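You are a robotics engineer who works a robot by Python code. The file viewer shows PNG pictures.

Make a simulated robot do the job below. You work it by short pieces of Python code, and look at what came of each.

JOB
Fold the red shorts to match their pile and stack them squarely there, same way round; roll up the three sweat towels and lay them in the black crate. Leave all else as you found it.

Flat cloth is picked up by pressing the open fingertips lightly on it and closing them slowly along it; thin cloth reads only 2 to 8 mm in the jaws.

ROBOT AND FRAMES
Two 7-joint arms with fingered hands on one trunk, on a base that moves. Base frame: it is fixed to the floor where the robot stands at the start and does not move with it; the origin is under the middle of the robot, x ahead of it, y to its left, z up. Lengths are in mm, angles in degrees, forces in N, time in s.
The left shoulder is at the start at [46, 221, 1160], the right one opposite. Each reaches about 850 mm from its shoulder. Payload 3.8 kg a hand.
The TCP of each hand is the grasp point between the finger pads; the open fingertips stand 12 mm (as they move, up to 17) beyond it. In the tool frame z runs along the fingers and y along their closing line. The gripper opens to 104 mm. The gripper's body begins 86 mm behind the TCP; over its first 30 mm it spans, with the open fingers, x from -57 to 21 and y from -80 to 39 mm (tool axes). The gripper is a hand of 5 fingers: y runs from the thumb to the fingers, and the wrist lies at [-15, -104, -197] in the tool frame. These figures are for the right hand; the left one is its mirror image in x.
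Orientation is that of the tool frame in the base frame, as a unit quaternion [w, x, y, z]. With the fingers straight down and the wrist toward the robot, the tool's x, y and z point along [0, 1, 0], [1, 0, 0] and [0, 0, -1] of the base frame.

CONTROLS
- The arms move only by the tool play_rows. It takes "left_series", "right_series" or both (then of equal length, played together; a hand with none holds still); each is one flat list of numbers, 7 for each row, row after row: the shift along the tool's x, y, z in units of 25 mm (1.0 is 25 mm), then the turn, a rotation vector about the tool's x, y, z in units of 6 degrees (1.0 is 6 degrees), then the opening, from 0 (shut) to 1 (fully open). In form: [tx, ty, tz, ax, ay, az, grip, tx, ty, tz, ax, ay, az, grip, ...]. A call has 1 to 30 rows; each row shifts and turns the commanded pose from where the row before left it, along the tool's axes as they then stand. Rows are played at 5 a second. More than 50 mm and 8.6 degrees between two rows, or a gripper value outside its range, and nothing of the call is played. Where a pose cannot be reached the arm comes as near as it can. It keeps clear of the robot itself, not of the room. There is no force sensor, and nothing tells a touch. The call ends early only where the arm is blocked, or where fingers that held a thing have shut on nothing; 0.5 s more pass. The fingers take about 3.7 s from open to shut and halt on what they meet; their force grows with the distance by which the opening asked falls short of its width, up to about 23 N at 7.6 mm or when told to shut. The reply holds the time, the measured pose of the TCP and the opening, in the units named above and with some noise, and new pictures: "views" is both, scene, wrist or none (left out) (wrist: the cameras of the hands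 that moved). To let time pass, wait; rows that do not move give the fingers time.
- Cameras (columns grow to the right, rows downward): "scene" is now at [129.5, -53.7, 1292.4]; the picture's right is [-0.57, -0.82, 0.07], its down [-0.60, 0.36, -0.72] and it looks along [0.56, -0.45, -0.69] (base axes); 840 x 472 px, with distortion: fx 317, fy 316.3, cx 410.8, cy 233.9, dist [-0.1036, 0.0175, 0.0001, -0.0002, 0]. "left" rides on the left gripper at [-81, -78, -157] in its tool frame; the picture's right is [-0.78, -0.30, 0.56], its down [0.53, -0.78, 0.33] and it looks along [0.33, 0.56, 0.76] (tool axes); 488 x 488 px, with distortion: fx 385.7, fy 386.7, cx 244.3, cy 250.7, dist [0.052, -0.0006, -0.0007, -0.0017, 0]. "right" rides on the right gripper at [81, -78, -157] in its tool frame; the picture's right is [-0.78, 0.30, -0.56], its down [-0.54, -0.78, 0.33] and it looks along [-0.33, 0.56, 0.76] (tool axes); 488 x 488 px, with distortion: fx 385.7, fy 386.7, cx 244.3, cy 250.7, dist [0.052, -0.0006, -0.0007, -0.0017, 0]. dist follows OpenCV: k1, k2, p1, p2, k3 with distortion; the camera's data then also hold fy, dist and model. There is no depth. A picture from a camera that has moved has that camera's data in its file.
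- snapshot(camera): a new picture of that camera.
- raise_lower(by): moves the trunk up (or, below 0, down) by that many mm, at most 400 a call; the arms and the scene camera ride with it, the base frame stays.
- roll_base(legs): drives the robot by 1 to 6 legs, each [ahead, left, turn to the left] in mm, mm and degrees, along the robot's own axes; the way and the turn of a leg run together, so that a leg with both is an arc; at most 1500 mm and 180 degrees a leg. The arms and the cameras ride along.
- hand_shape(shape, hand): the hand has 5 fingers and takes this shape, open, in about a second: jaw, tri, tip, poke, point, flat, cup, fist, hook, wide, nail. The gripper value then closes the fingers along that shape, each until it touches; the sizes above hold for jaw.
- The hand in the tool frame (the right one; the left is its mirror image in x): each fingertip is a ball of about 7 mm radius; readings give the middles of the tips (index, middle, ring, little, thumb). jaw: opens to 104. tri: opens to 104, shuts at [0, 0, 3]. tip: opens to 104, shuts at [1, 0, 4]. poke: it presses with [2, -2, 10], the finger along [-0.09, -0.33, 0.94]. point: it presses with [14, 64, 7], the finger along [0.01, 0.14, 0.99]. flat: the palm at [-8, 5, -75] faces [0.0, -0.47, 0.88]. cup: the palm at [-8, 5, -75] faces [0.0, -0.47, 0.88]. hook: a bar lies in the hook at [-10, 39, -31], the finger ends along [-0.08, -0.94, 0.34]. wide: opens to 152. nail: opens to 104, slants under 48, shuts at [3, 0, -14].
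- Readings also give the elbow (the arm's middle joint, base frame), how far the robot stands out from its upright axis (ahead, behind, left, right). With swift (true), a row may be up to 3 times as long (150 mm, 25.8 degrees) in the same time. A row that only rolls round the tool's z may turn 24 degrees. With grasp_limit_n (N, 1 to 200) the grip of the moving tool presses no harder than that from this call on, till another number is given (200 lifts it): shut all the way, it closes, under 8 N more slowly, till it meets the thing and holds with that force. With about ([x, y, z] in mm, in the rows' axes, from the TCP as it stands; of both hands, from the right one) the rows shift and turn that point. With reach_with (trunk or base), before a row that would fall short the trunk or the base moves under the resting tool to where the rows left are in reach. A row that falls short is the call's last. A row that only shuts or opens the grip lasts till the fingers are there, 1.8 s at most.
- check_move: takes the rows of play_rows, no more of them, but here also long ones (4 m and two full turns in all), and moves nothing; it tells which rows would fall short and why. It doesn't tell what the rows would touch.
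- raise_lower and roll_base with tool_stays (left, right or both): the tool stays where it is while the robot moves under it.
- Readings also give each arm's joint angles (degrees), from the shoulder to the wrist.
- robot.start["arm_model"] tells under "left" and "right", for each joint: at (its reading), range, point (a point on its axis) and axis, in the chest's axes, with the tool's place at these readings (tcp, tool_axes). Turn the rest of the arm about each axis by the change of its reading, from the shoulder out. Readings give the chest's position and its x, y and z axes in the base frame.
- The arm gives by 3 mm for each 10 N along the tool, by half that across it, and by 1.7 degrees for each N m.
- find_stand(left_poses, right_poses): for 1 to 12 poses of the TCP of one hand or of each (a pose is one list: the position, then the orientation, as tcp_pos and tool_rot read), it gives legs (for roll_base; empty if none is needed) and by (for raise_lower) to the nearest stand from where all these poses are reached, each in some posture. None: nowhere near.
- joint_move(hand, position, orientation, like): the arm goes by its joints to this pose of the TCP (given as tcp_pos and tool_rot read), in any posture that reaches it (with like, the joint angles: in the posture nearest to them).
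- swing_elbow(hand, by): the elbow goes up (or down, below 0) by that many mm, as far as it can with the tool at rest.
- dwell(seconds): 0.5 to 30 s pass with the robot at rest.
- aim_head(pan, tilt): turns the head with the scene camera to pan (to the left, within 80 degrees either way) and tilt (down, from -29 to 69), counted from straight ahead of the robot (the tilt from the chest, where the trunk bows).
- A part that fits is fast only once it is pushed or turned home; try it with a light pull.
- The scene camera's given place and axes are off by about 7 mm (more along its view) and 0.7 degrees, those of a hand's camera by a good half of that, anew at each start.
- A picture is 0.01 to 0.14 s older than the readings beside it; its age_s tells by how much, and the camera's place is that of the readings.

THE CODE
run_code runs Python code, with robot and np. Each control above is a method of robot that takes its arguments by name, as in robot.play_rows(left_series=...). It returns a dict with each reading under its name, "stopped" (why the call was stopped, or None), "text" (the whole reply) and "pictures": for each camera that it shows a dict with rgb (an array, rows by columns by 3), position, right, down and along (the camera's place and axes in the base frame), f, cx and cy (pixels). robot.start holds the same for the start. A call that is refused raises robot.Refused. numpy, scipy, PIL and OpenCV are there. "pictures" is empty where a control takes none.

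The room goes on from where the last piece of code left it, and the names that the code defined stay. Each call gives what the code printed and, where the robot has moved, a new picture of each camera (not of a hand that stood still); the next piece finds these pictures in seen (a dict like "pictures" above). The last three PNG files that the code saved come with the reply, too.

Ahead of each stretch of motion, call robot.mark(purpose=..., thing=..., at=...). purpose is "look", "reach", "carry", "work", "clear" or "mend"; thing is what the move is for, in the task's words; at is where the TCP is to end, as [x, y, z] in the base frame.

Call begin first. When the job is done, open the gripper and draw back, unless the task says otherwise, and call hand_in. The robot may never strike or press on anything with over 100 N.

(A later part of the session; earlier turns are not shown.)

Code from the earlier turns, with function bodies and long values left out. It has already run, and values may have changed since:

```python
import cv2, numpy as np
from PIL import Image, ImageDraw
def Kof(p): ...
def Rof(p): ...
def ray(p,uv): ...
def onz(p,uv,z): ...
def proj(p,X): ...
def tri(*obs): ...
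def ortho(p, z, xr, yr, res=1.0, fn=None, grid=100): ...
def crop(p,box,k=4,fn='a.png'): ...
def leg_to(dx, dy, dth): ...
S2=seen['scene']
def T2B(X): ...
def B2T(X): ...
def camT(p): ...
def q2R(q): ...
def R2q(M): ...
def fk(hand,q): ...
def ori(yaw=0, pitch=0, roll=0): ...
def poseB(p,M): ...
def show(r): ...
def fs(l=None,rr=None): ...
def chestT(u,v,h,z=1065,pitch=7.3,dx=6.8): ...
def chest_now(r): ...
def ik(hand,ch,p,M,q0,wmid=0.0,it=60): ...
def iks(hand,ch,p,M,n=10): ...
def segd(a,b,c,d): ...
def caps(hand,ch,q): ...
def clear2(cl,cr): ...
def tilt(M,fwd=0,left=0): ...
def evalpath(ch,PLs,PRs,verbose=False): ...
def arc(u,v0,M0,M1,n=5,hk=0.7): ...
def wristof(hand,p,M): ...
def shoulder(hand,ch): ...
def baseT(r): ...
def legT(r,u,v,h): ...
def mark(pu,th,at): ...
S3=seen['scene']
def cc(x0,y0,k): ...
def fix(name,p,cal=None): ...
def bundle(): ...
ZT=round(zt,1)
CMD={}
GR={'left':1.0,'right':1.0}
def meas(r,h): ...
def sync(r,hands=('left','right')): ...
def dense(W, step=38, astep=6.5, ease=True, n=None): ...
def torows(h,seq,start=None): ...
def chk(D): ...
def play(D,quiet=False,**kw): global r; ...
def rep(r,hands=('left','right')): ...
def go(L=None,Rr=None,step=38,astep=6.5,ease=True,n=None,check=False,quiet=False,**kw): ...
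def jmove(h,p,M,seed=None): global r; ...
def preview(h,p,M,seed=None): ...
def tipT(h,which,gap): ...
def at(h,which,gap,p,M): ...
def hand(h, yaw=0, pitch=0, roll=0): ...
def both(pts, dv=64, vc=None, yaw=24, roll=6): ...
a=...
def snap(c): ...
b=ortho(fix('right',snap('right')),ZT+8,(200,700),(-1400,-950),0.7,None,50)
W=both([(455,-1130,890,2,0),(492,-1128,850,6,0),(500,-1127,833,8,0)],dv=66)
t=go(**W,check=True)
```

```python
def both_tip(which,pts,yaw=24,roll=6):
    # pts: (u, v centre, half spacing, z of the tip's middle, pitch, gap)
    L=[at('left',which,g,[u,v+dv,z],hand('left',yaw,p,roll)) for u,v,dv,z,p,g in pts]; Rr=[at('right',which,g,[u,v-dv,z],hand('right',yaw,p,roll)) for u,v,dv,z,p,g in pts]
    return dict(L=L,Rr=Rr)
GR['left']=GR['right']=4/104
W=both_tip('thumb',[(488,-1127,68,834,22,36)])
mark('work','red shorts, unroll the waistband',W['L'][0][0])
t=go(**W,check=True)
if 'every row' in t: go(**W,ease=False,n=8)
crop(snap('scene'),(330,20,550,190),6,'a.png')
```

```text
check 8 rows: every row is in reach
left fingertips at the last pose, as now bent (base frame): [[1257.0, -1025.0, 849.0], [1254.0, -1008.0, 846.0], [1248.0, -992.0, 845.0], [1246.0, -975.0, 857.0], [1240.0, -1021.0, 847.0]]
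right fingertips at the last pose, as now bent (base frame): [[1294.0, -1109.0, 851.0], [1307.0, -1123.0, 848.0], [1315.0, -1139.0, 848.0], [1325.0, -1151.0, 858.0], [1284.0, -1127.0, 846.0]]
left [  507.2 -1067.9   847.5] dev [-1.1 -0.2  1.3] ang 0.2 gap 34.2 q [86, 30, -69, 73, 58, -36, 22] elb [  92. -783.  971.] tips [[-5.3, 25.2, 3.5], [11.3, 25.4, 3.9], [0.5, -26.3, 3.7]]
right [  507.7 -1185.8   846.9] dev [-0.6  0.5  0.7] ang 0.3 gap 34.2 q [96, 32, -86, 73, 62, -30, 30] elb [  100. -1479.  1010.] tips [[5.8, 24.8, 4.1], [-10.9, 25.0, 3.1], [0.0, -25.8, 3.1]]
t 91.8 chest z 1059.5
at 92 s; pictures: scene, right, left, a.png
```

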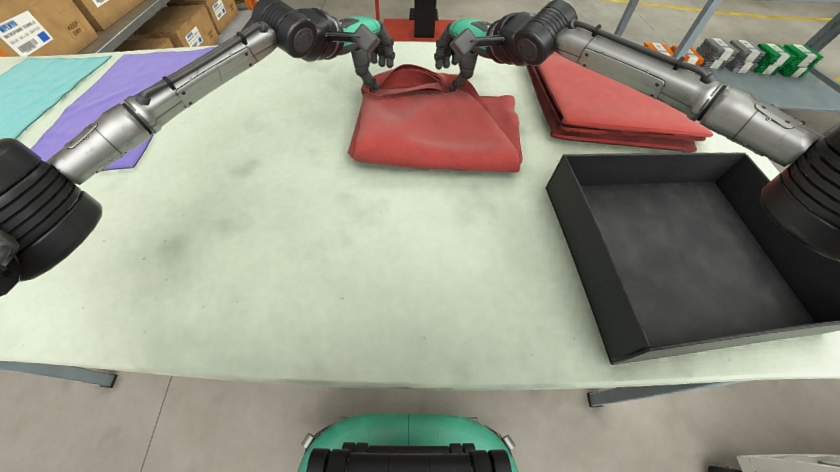

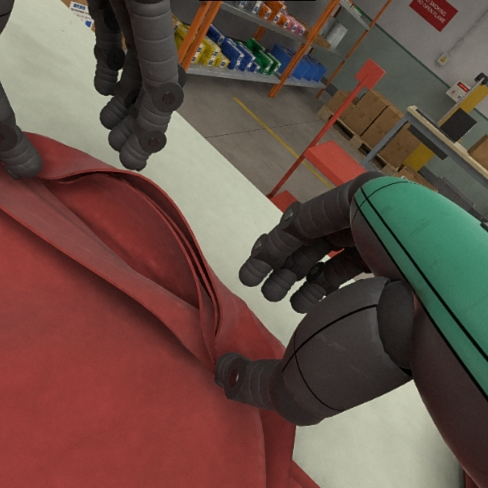

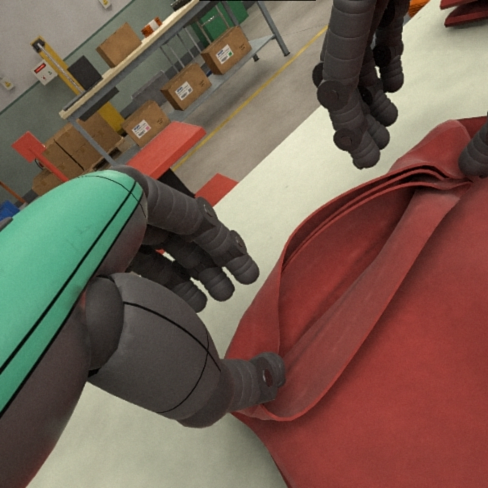

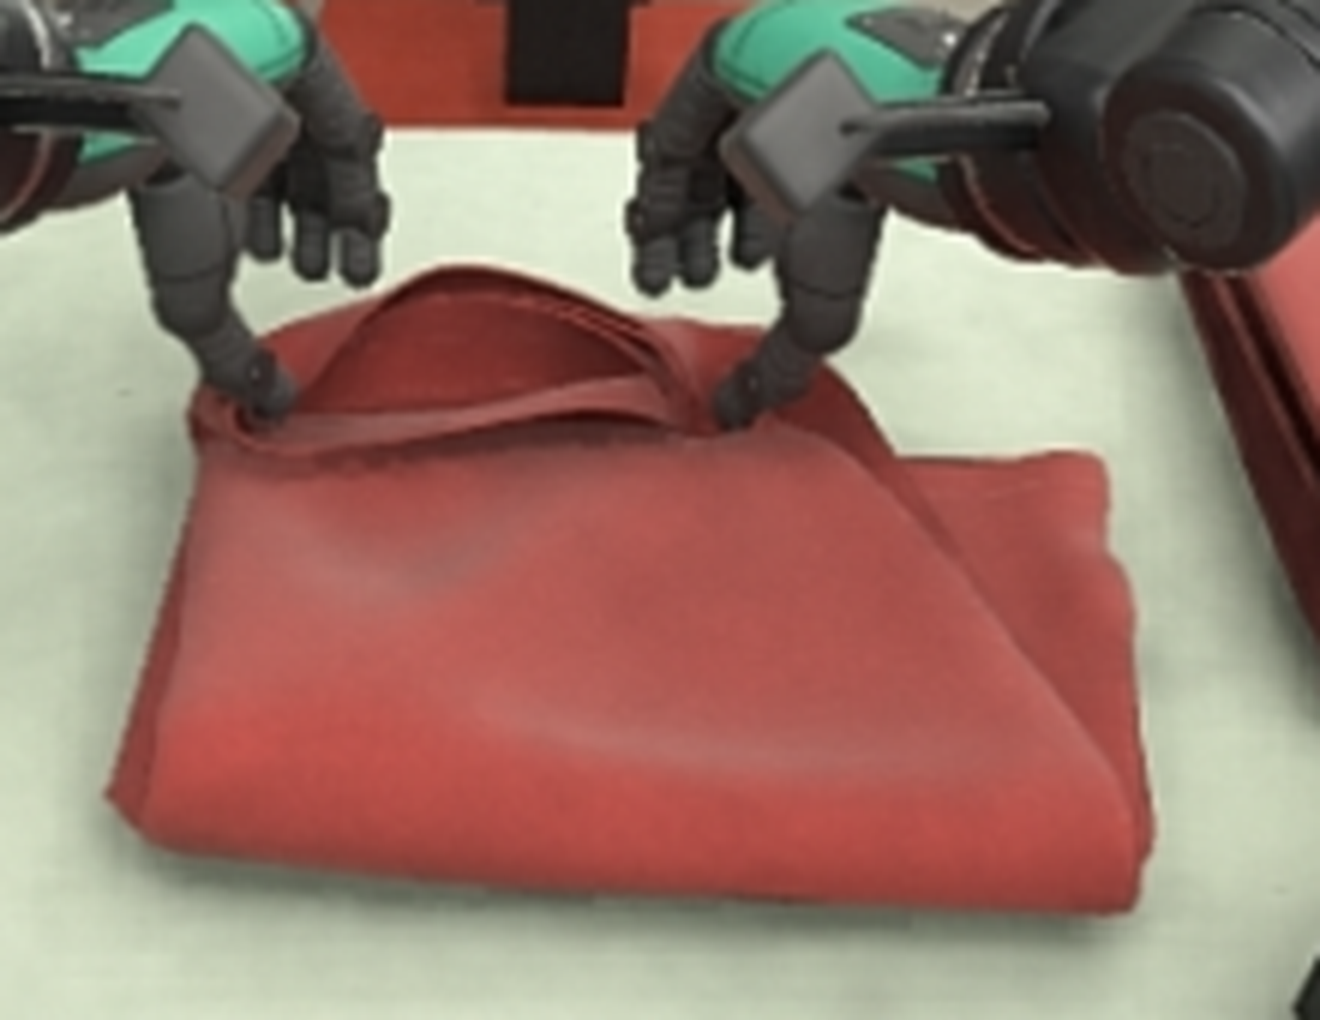

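```python
W=both_tip('thumb',[(487,-1127,68,858,26,36),(445,-1124,60,850,30,30)],yaw=28)
t=go(**W,check=True)
if 'every row' in t: go(**W,step=16)
crop(snap('scene'),(330,20,550,190),6,'a.png')
```

```text
check 4 rows: every row is in reach
left fingertips at the last pose, as now bent (base frame): [[1223.0, -1049.0, 874.0], [1225.0, -1032.0, 873.0], [1226.0, -1016.0, 875.0], [1224.0, -999.0, 885.0], [1179.0, -1039.0, 849.0]]
right fingertips at the last pose, as now bent (base frame): [[1251.0, -1114.0, 874.0], [1265.0, -1123.0, 873.0], [1278.0, -1135.0, 875.0], [1289.0, -1147.0, 885.0], [1228.0, -1152.0, 849.0]]
left [  459.9 -1072.2   865. ] dev [-0.7 -0.3  1.3] ang 0.1 gap 29.9 q [78, 40, -65, 91, 48, -32, 29] elb [  60. -741.  951.] tips [[-5.6, 21.8, 3.9], [11.0, 23.0, 4.1], [0.0, -22.7, 3.0]]
right [  459.6 -1175.2   864.6] dev [-1.   0.8  0.9] ang 0.4 gap 29.9 q [90, 42, -81, 91, 45, -27, 42] elb [   71. -1521.   992.] tips [[5.6, 21.7, 4.3], [-10.9, 22.4, 4.2], [0.4, -22.6, 2.6]]
t 94.0 chest z 1059.1
at 94 s; pictures: scene, right, left, a.png
```

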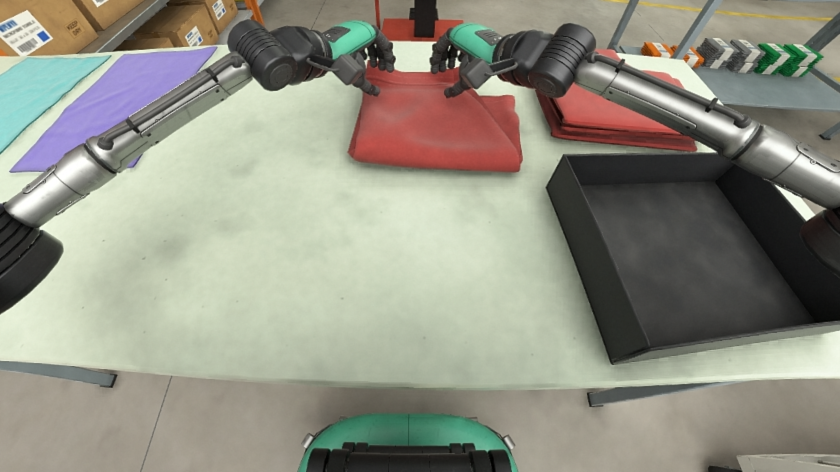

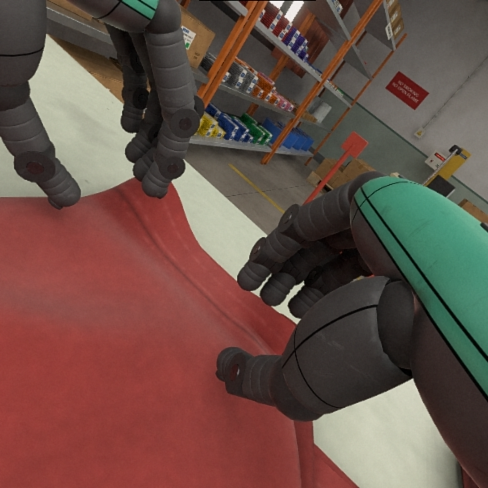

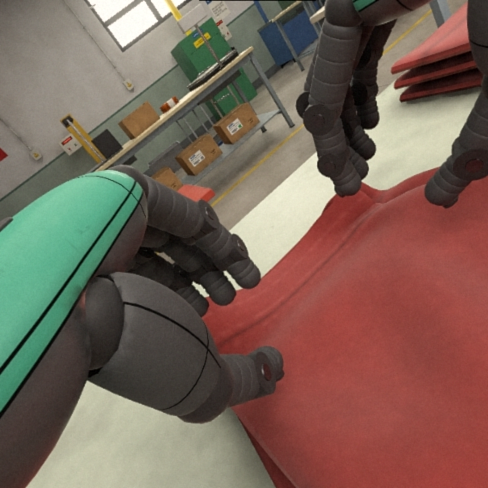

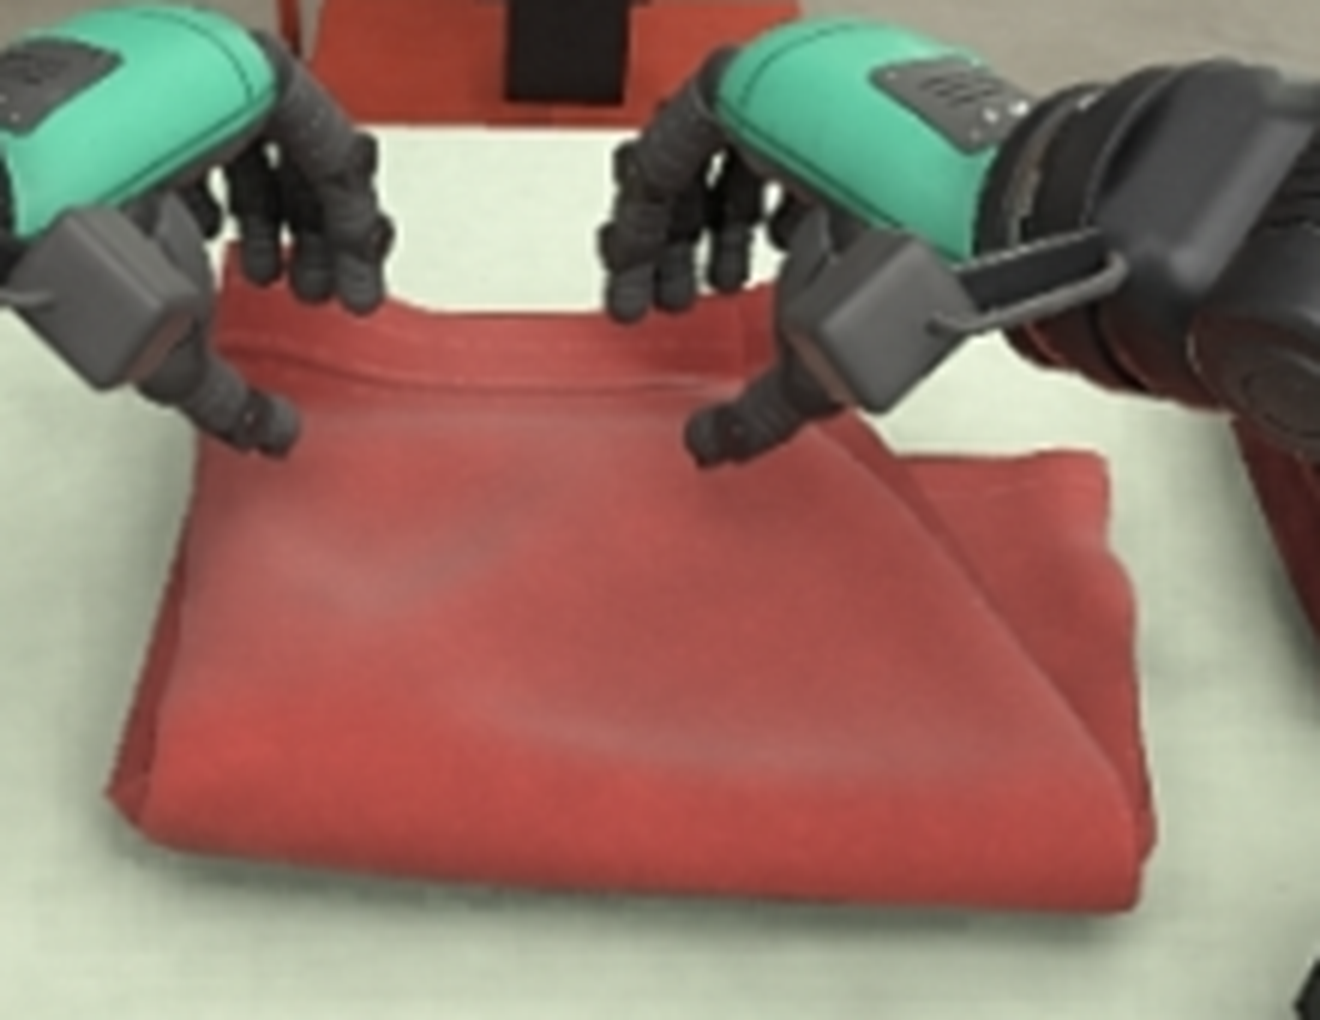

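```python
def H(h,fwd,yaw=12,roll=3): return tilt(hand(h,yaw,0,roll),fwd)
def pit(g,dz=8.5): return min(22,np.degrees(np.arcsin(dz/(g+14)))+0.8)
mark('reach','red shorts, cross fold',[325,-1162,822])
L=[([400,-1070,880],H('left',20,20),48),at('left','mid',62,[364,-1080,856],H('left',pit(62)))]
Rr=[([400,-1215,880],H('right',20,20),48),at('right','mid',62,[356,-1247,856],H('right',pit(62)))]
t=go(L=L,Rr=Rr,check=True)
if 'every row' in t: go(L=L,Rr=Rr,step=26)
ortho(fix('scene',snap('scene')),ZT+12,(150,700),(-1750,-950),0.6,'a.png',50)
```

```text
check 8 rows: every row is in reach
left fingertips at the last pose, as now bent (base frame): [[1101.0, -1098.0, 855.0], [1097.0, -1081.0, 855.0], [1094.0, -1066.0, 858.0], [1092.0, -1049.0, 870.0], [1056.0, -1101.0, 851.0]]
right fingertips at the last pose, as now bent (base frame): [[1156.0, -1245.0, 855.0], [1166.0, -1258.0, 855.0], [1176.0, -1272.0, 859.0], [1185.0, -1284.0, 870.0], [1123.0, -1276.0, 851.0]]
left [  324.9 -1074.8   855.9] dev [-1.3 -0.4  0.6] ang 0.1 gap 63.0 q [81, 40, -66, 115, 41, -78, 57] elb [  64. -740.  963.] tips [[-6.1, 38.2, 4.0], [11.1, 38.0, 4.2], [0.6, -38.8, 3.1]]
right [  317.2 -1252.5   856. ] dev [-0.9  0.1  0.7] ang 0.3 gap 62.6 q [94, 57, -80, 121, 50, -66, 58] elb [   22. -1577.  1019.] tips [[5.8, 37.8, 4.1], [-11.2, 37.8, 3.9], [0.1, -39.1, 2.3]]
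t 96.2 chest z 1058.8
at 96 s; pictures: scene, right, left, a.png
```

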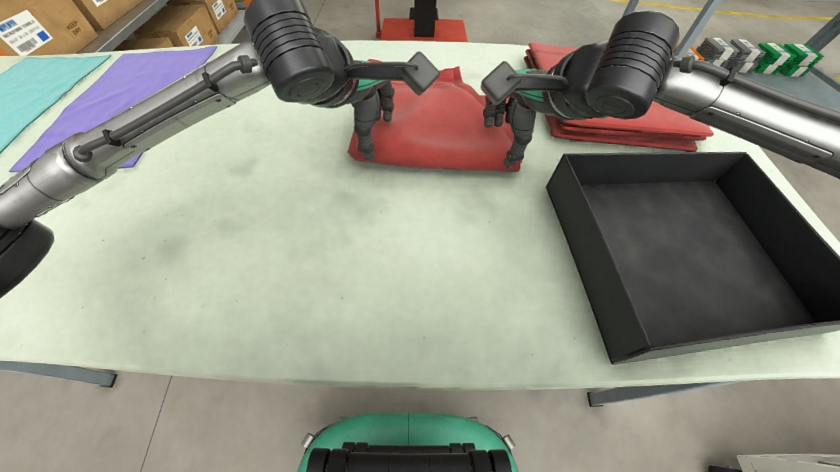

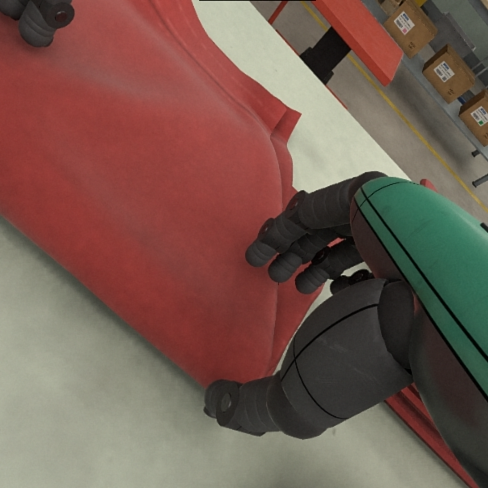

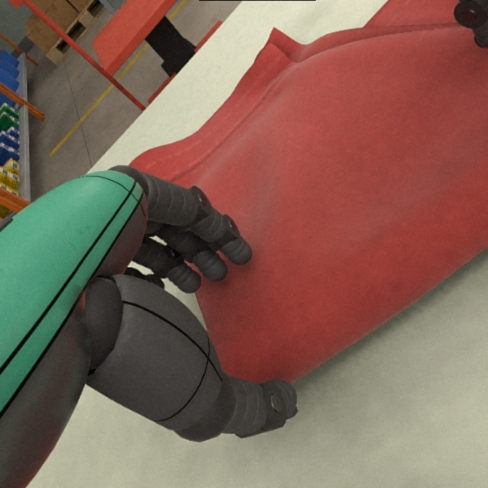

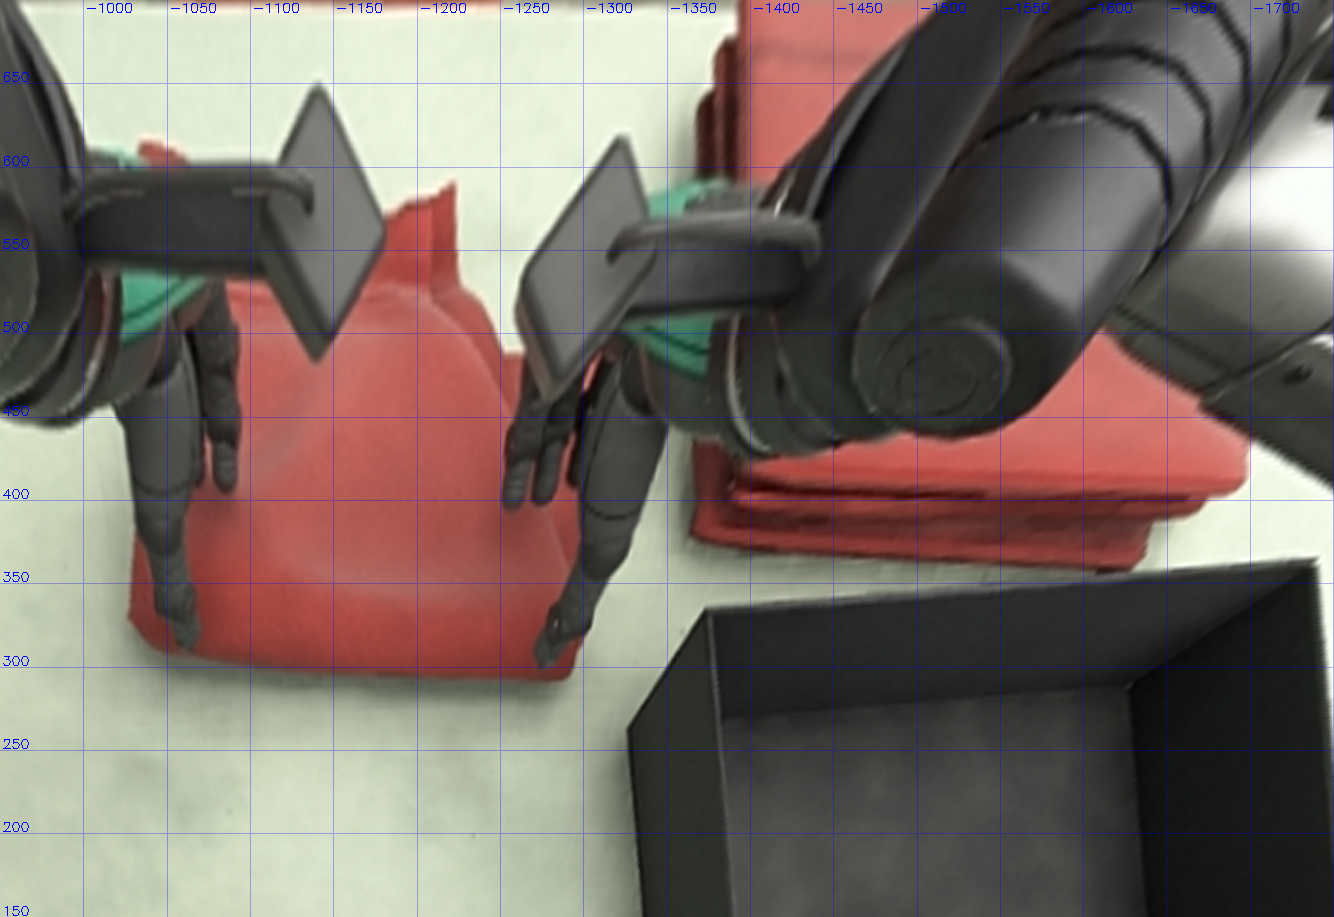

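```python
FL=np.array([363,-1080,819.5]); FR=np.array([355,-1245,819.5])
go(L=[at('left','mid',62,FL,H('left',pit(62)))],Rr=[at('right','mid',62,FR,H('right',pit(62)))],step=14)
```

```text
left [  324.1 -1074.8   820.8] dev [-1.1 -0.5  2. ] ang 0.5 gap 63.4 q [78, 40, -68, 114, 36, -75, 58] elb [  56. -739.  948.] tips [[-6.1, 38.2, 4.0], [11.1, 38.0, 4.2], [0.6, -38.8, 3.1]]
right [  316.4 -1250.3   821.9] dev [-0.8  0.4  3.1] ang 0.4 gap 62.6 q [90, 56, -81, 120, 44, -64, 60] elb [   21. -1576.  1005.] tips [[5.8, 37.8, 4.1], [-11.2, 37.8, 3.9], [0.1, -39.1, 2.3]]
t 97.6 chest z 1058.9
at 98 s; pictures: scene, right, left
```

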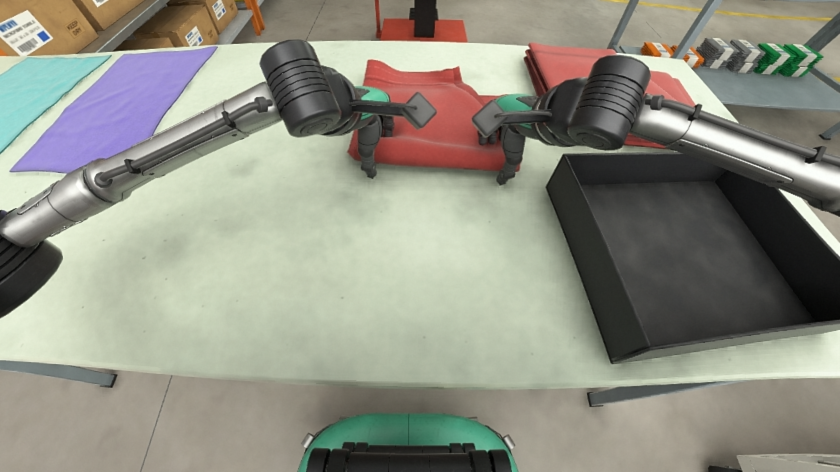

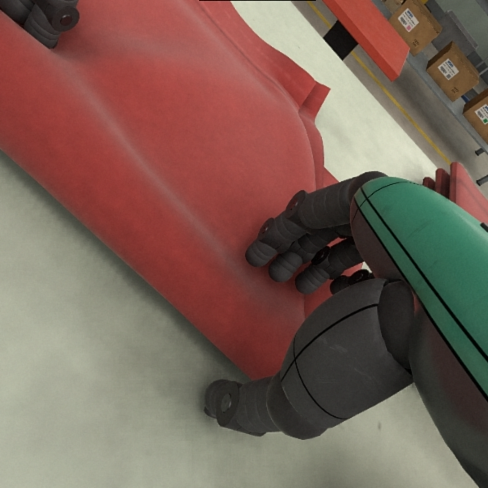

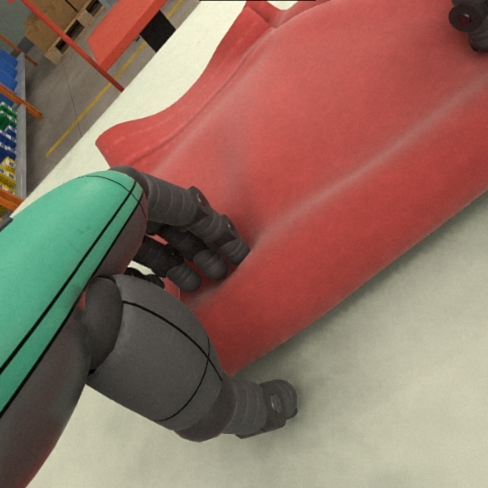

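```python
mark('work','red shorts, pinch the cross fold',[345,-1162,820])
def pit(g,dz=8.5,mx=26): return min(mx,np.degrees(np.arcsin(min(0.9,dz/(g+14))))+0.8)
L=[];Rr=[]
for g in (56,46,36,26,16,0):
    gg=max(g,14)
    p,M,_=at('left','mid',gg,FL+[0,0,1.0],H('left',pit(gg,10.5))); L.append((p,M,g))
    p,M,_=at('right','mid',gg,FR+[0,0,2.0],H('right',pit(gg,11))); Rr.append((p,M,g))
go(L=L,Rr=Rr,ease=False,n=15)
```

```text
left [  347.3 -1079.8   821.2] dev [-1.1 -0.5  2.5] ang 0.5 gap 15.1 q [74, 41, -72, 117, 15, -68, 65] elb [  46. -734.  933.] tips [[-5.6, 15.3, 3.2], [11.1, 15.8, 4.3], [-2.7, -6.0, 0.0]]
right [  339.3 -1244.7   821.9] dev [-1.1  0.9  2.5] ang 0.4 gap 13.3 q [85, 58, -84, 124, 18, -58, 72] elb [   12. -1580.   989.] tips [[7.2, 16.3, 4.7], [-11.4, 16.3, 3.9], [4.2, -5.0, 0.3]]
t 101.4 chest z 1058.7
at 102 s; pictures: scene, right, left
```

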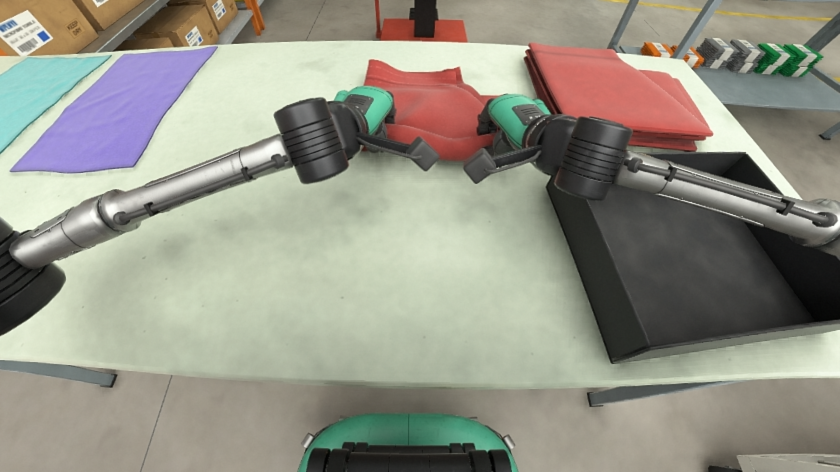

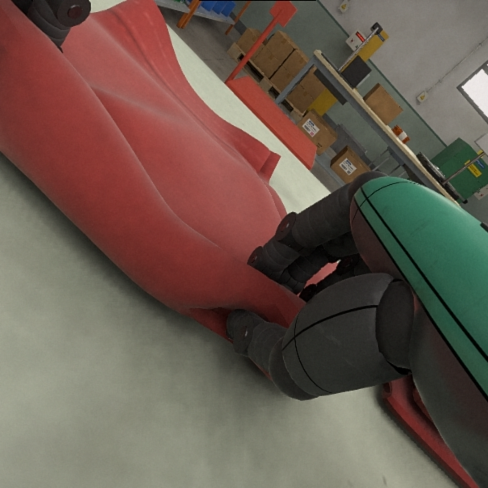

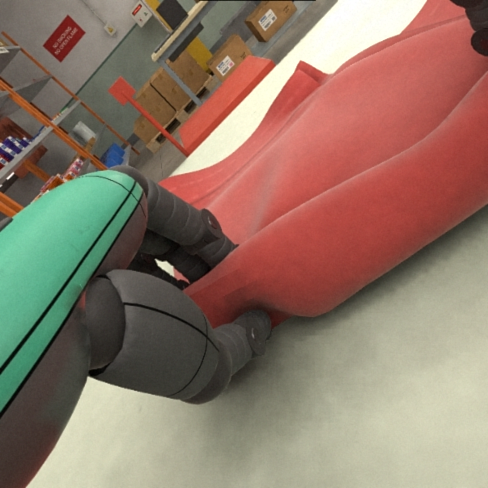

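```python
mark('carry','red shorts, to their pile',[418,-1508,865])
pL,pR=CMD['left'][0].copy(),CMD['right'][0].copy(); print(pL,pR)
def pk(pts):
    # (du, dv, z, forward pitch, gap) from the pick-up pose
    return dict(L=[([pL[0]+du,pL[1]+dv+1,z],H('left',f),g) for du,dv,z,f,g in pts],Rr=[([pR[0]+du+2,pR[1]+dv-1,z],H('right',f),g) for du,dv,z,f,g in pts])
W=pk([(6,0,860,24,0),(50,0,945,26,0),(130,0,1030,30,0),(190,0,1095,34,0)])
t=go(**W,check=True)
if 'every row' in t:
    go(**W,step=24); r=robot.aim_head(pan=0,tilt=24)
```

```text
[  348.4 -1079.3   818.7] [  340.4 -1245.7   819.4]
check 11 rows: every row is in reach
left fingertips at the last pose, as now bent (base frame): [[1289.0, -1018.0, 1101.0], [1286.0, -1003.0, 1102.0], [1280.0, -987.0, 1105.0], [1269.0, -975.0, 1116.0], [1269.0, -1019.0, 1093.0]]
right fingertips at the last pose, as now bent (base frame): [[1345.0, -1159.0, 1102.0], [1353.0, -1173.0, 1102.0], [1358.0, -1188.0, 1104.0], [1362.0, -1204.0, 1116.0], [1330.0, -1172.0, 1094.0]]
left [  537.4 -1078.1  1096. ] dev [-1.   0.2  1. ] ang 0.2 gap 13.3 q [104, 18, -60, 69, 36, -59, 34] elb [ 123. -838. 1060.] tips [[-6.6, 15.6, 3.8], [10.8, 14.9, 3.9], [-3.4, -4.9, 0.7]]
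right [  531.6 -1246.3  1096.2] dev [-0.8  0.4  1.2] ang 0.4 gap 12.2 q [111, 33, -72, 76, 48, -53, 36] elb [  100. -1481.  1084.] tips [[6.0, 15.8, 5.7], [-12.2, 15.4, 4.0], [4.0, -4.0, -0.2]]
t 106.5 chest z 1058.5
at 108 s; pictures: scene, right, left
```

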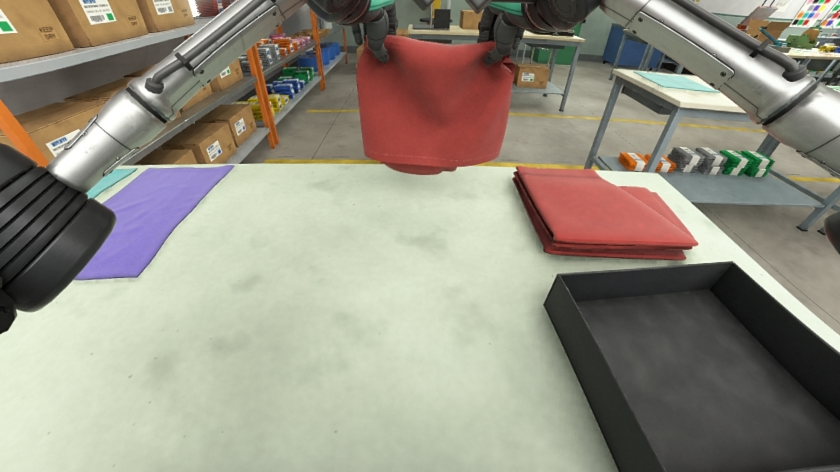

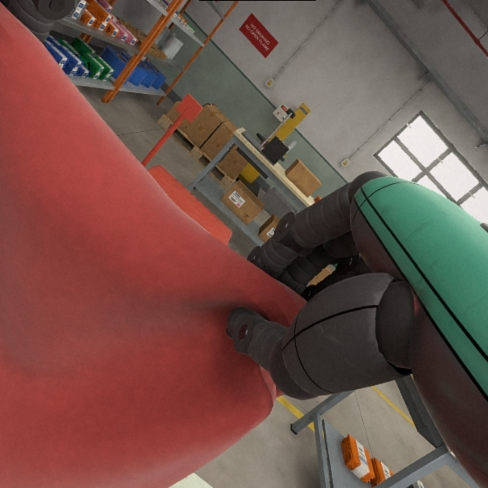

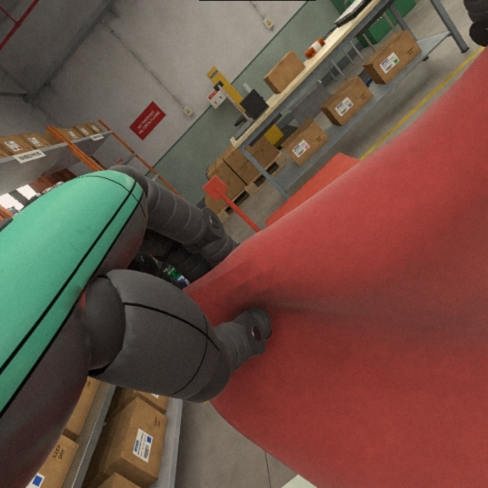

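```python
def onu(p,uv,u):
    d=ray(p,uv); o=np.array(p['position']); x=o+d*((u-o[0])/d[:,0:1]); return x
SS=fix('scene',seen['scene'])
for u in (530,550,580): print(u,onu(SS,[(420,174),(420,166),(365,155),(499,158),(358,50),(513,66)],u).round().tolist())
print('leg',onz(fix('scene',S2),[(555,404),(98,452)],0), onz(fix('scene',S3),[(514,364)],0))
crop(seen['scene'],(330,10,540,200),6,'a.png')
```

```text
530 [[530.0, -1145.0, 883.0], [530.0, -1144.0, 901.0], [530.0, -1039.0, 923.0], [530.0, -1296.0, 921.0], [530.0, -1041.0, 1106.0], [530.0, -1291.0, 1087.0]]
550 [[550.0, -1145.0, 872.0], [550.0, -1145.0, 890.0], [550.0, -1036.0, 913.0], [550.0, -1302.0, 911.0], [550.0, -1038.0, 1103.0], [550.0, -1297.0, 1083.0]]
580 [[580.0, -1146.0, 855.0], [580.0, -1146.0, 875.0], [580.0, -1031.0, 899.0], [580.0, -1311.0, 897.0], [580.0, -1033.0, 1099.0], [580.0, -1306.0, 1077.0]]
leg [[   13.9 -1759.4     0. ]
 [   24.    -43.      0. ]] [[   16.8 -1751.8     0. ]]
at 108 s; pictures: a.png
```

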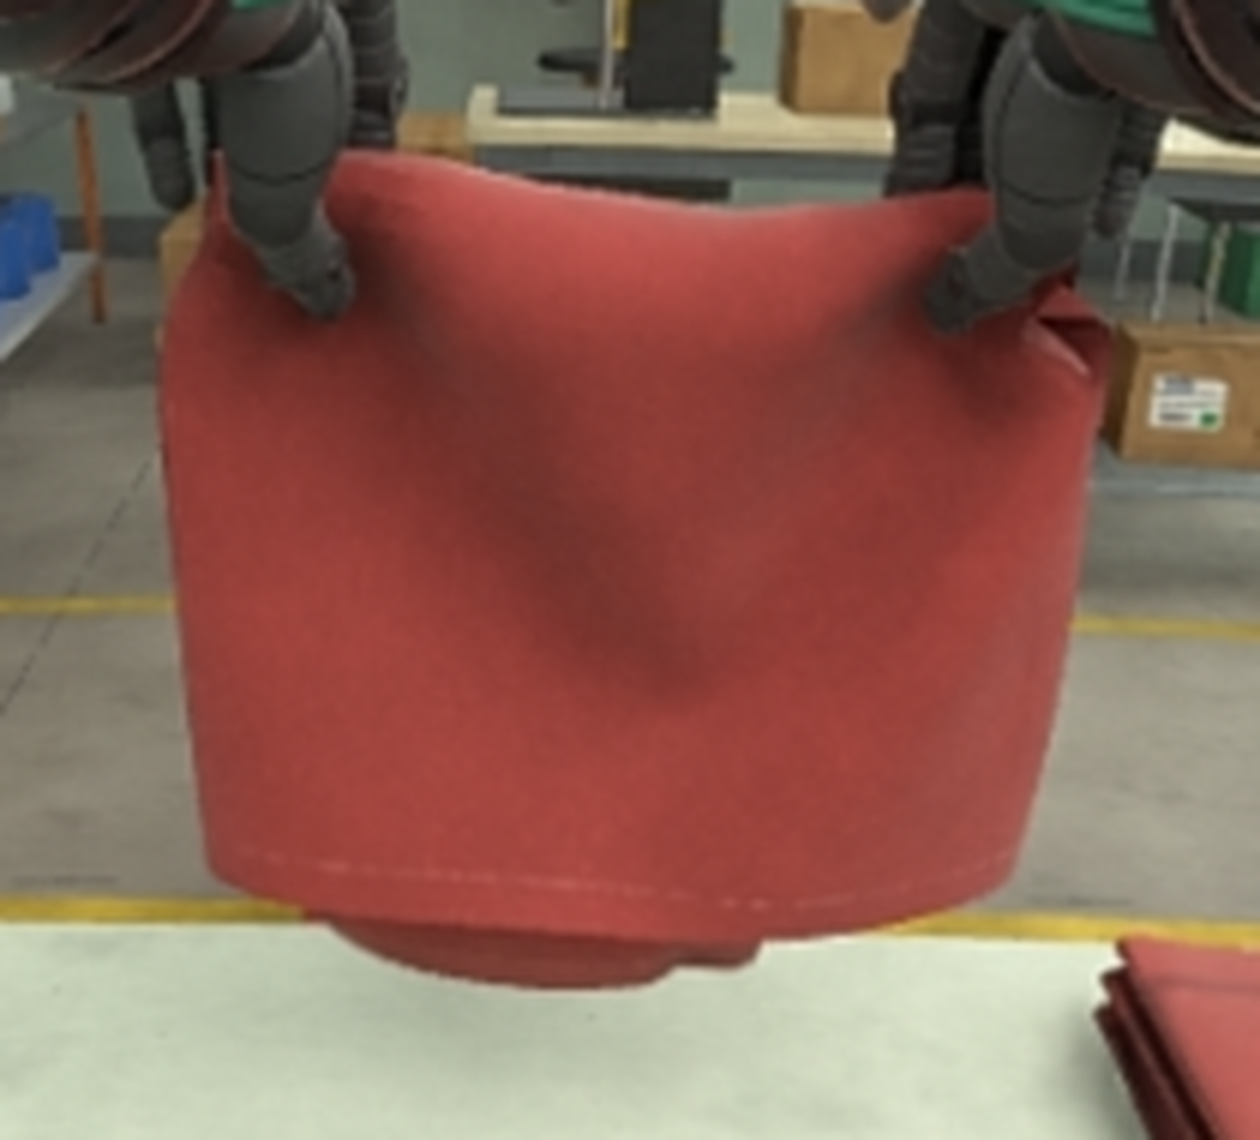

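```python
W=pk([(245,-36,1112,40,0)])
t=go(**W,check=True)
if 'every row' in t:
    go(**W,step=22,quiet=True)
    u0,v0,h0=baseT(r)
    r=robot.roll_base(legs=[legT(r,u0+22,v0-310,0)]); show(r); sync(r)
crop(snap('scene'),(300,10,580,280),5,'a.png')
```

```text
check 4 rows: every row is in reach
left fingertips at the last pose, as now bent (base frame): [[1354.0, -1032.0, 1119.0], [1350.0, -1014.0, 1120.0], [1343.0, -999.0, 1122.0], [1331.0, -988.0, 1133.0], [1335.0, -1031.0, 1110.0]]
right fingertips at the last pose, as now bent (base frame): [[1409.0, -1170.0, 1119.0], [1418.0, -1185.0, 1121.0], [1422.0, -1201.0, 1121.0], [1424.0, -1217.0, 1134.0], [1395.0, -1183.0, 1110.0]]
left [  612.9 -1431.1  1112.7] gap 13.3 z [ 63.4  -5.6 -77.2] y [ 74.7 -21.5  62.9] q [108.6, 4.9, -60.6, 45.2, 32.1, -45.5, 30.6] elb [  153.3 -1218.9  1081.1]
right [  605.4 -1599.5  1113.4] gap 12.2 z [ 63.6   4.2 -77. ] y [75.  20.  63.1] q [111.3, 28.9, -72.1, 60.3, 50.6, -40.5, 26.5] elb [  124.4 -1777.   1087. ]
base [ -223.2 -1434.4] -0.2 chest [ -177.9 -1437.3  1059.2] pitch 15.1 trunk [-139.0, 317.0] t 112.7 stopped None
at 114 s; pictures: scene, right, left, a.png
```

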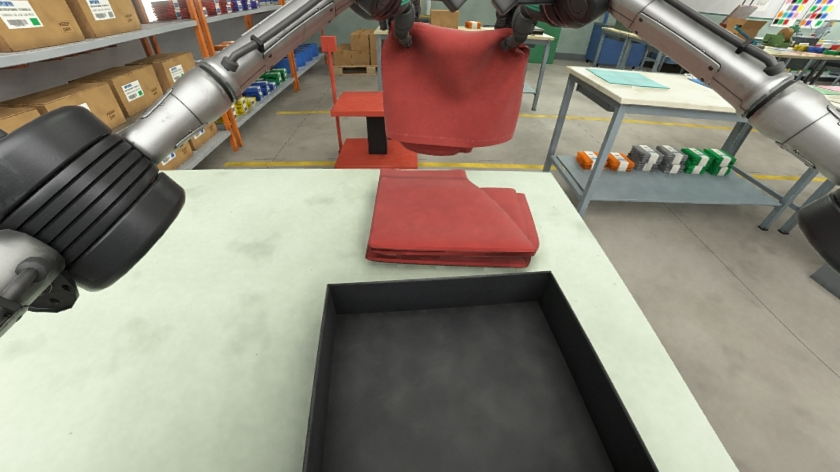

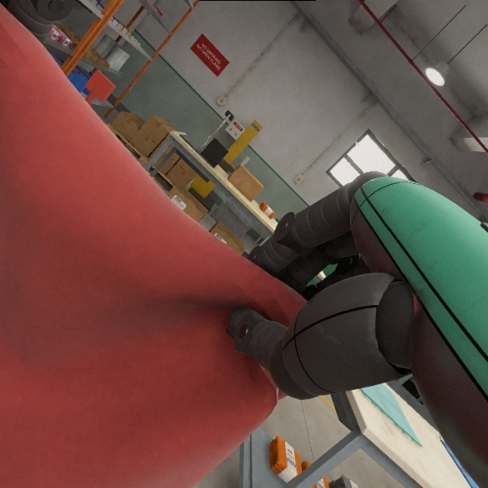

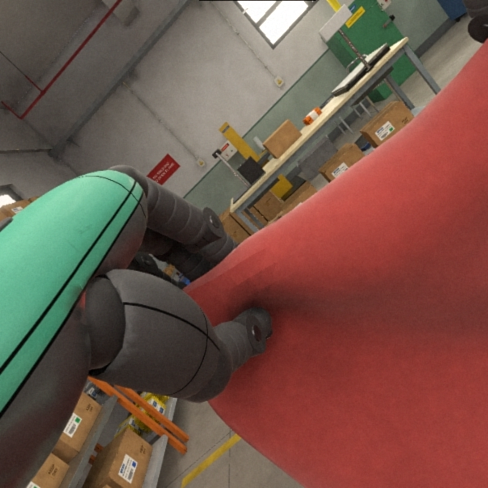

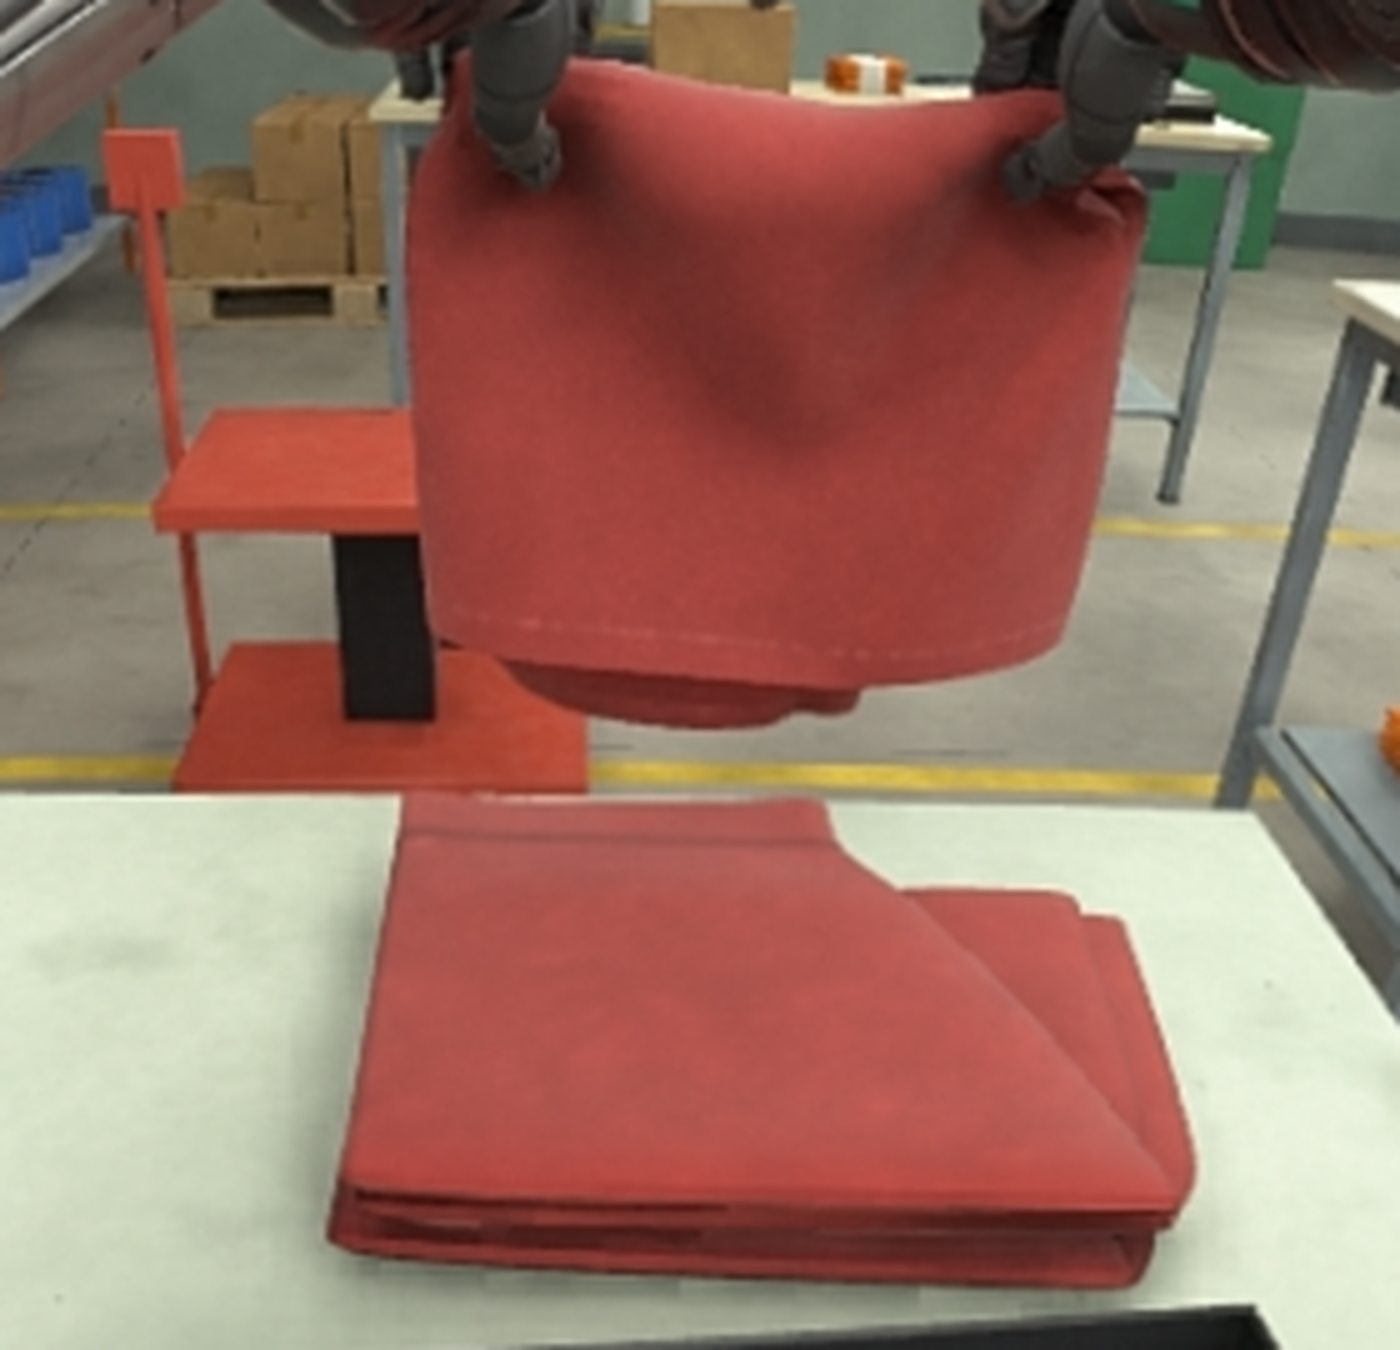

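```python
SS=fix('scene',seen['scene']); S7=seen['scene']
c5=cc(300,10,5)
print('pile',onz(SS,[c5(403,795),c5(822,800),c5(350,1183),c5(1185,1208)],847).round().tolist())
DV=-341
W=pk([(290,DV,1095,42,0),(284,DV,1066,42,0),(245,DV,1028,40,0),(195,DV,980,37,0)])
t=go(**W,check=True)
if 'every row' in t: go(**W,step=14)
crop(snap('scene'),(300,30,580,280),5,'a.png')
```

```text
pile [[643.0, -1373.0, 847.0], [641.0, -1565.0, 847.0], [377.0, -1376.0, 847.0], [367.0, -1648.0, 847.0]]
check 7 rows: every row is in reach
left fingertips at the last pose, as now bent (base frame): [[1430.0, -1331.0, 985.0], [1426.0, -1314.0, 987.0], [1419.0, -1298.0, 989.0], [1408.0, -1287.0, 1000.0], [1411.0, -1330.0, 977.0]]
right fingertips at the last pose, as now bent (base frame): [[1486.0, -1469.0, 985.0], [1494.0, -1485.0, 986.0], [1498.0, -1501.0, 987.0], [1501.0, -1517.0, 1000.0], [1471.0, -1483.0, 977.0]]
left [  543.3 -1419.8   979.9] dev [-0.1 -0.5 -0.1] ang 0.2 gap 13.3 q [90, 21, -63, 81, 18, -55, 48] elb [  137. -1137.   987.] tips [[-6.6, 15.6, 3.8], [10.8, 14.9, 3.9], [-3.4, -4.9, 0.7]]
right [  537.4 -1588.2   979.4] dev [ 0.  -0.5 -0.6] ang 0.4 gap 12.2 q [95, 43, -71, 89, 32, -44, 47] elb [   89. -1838.  1017.] tips [[5.0, 17.3, 5.1], [-12.2, 15.4, 4.0], [4.0, -4.0, -0.2]]
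t 117.2 chest z 1058.9
at 117 s; pictures: scene, right, left, a.png
```

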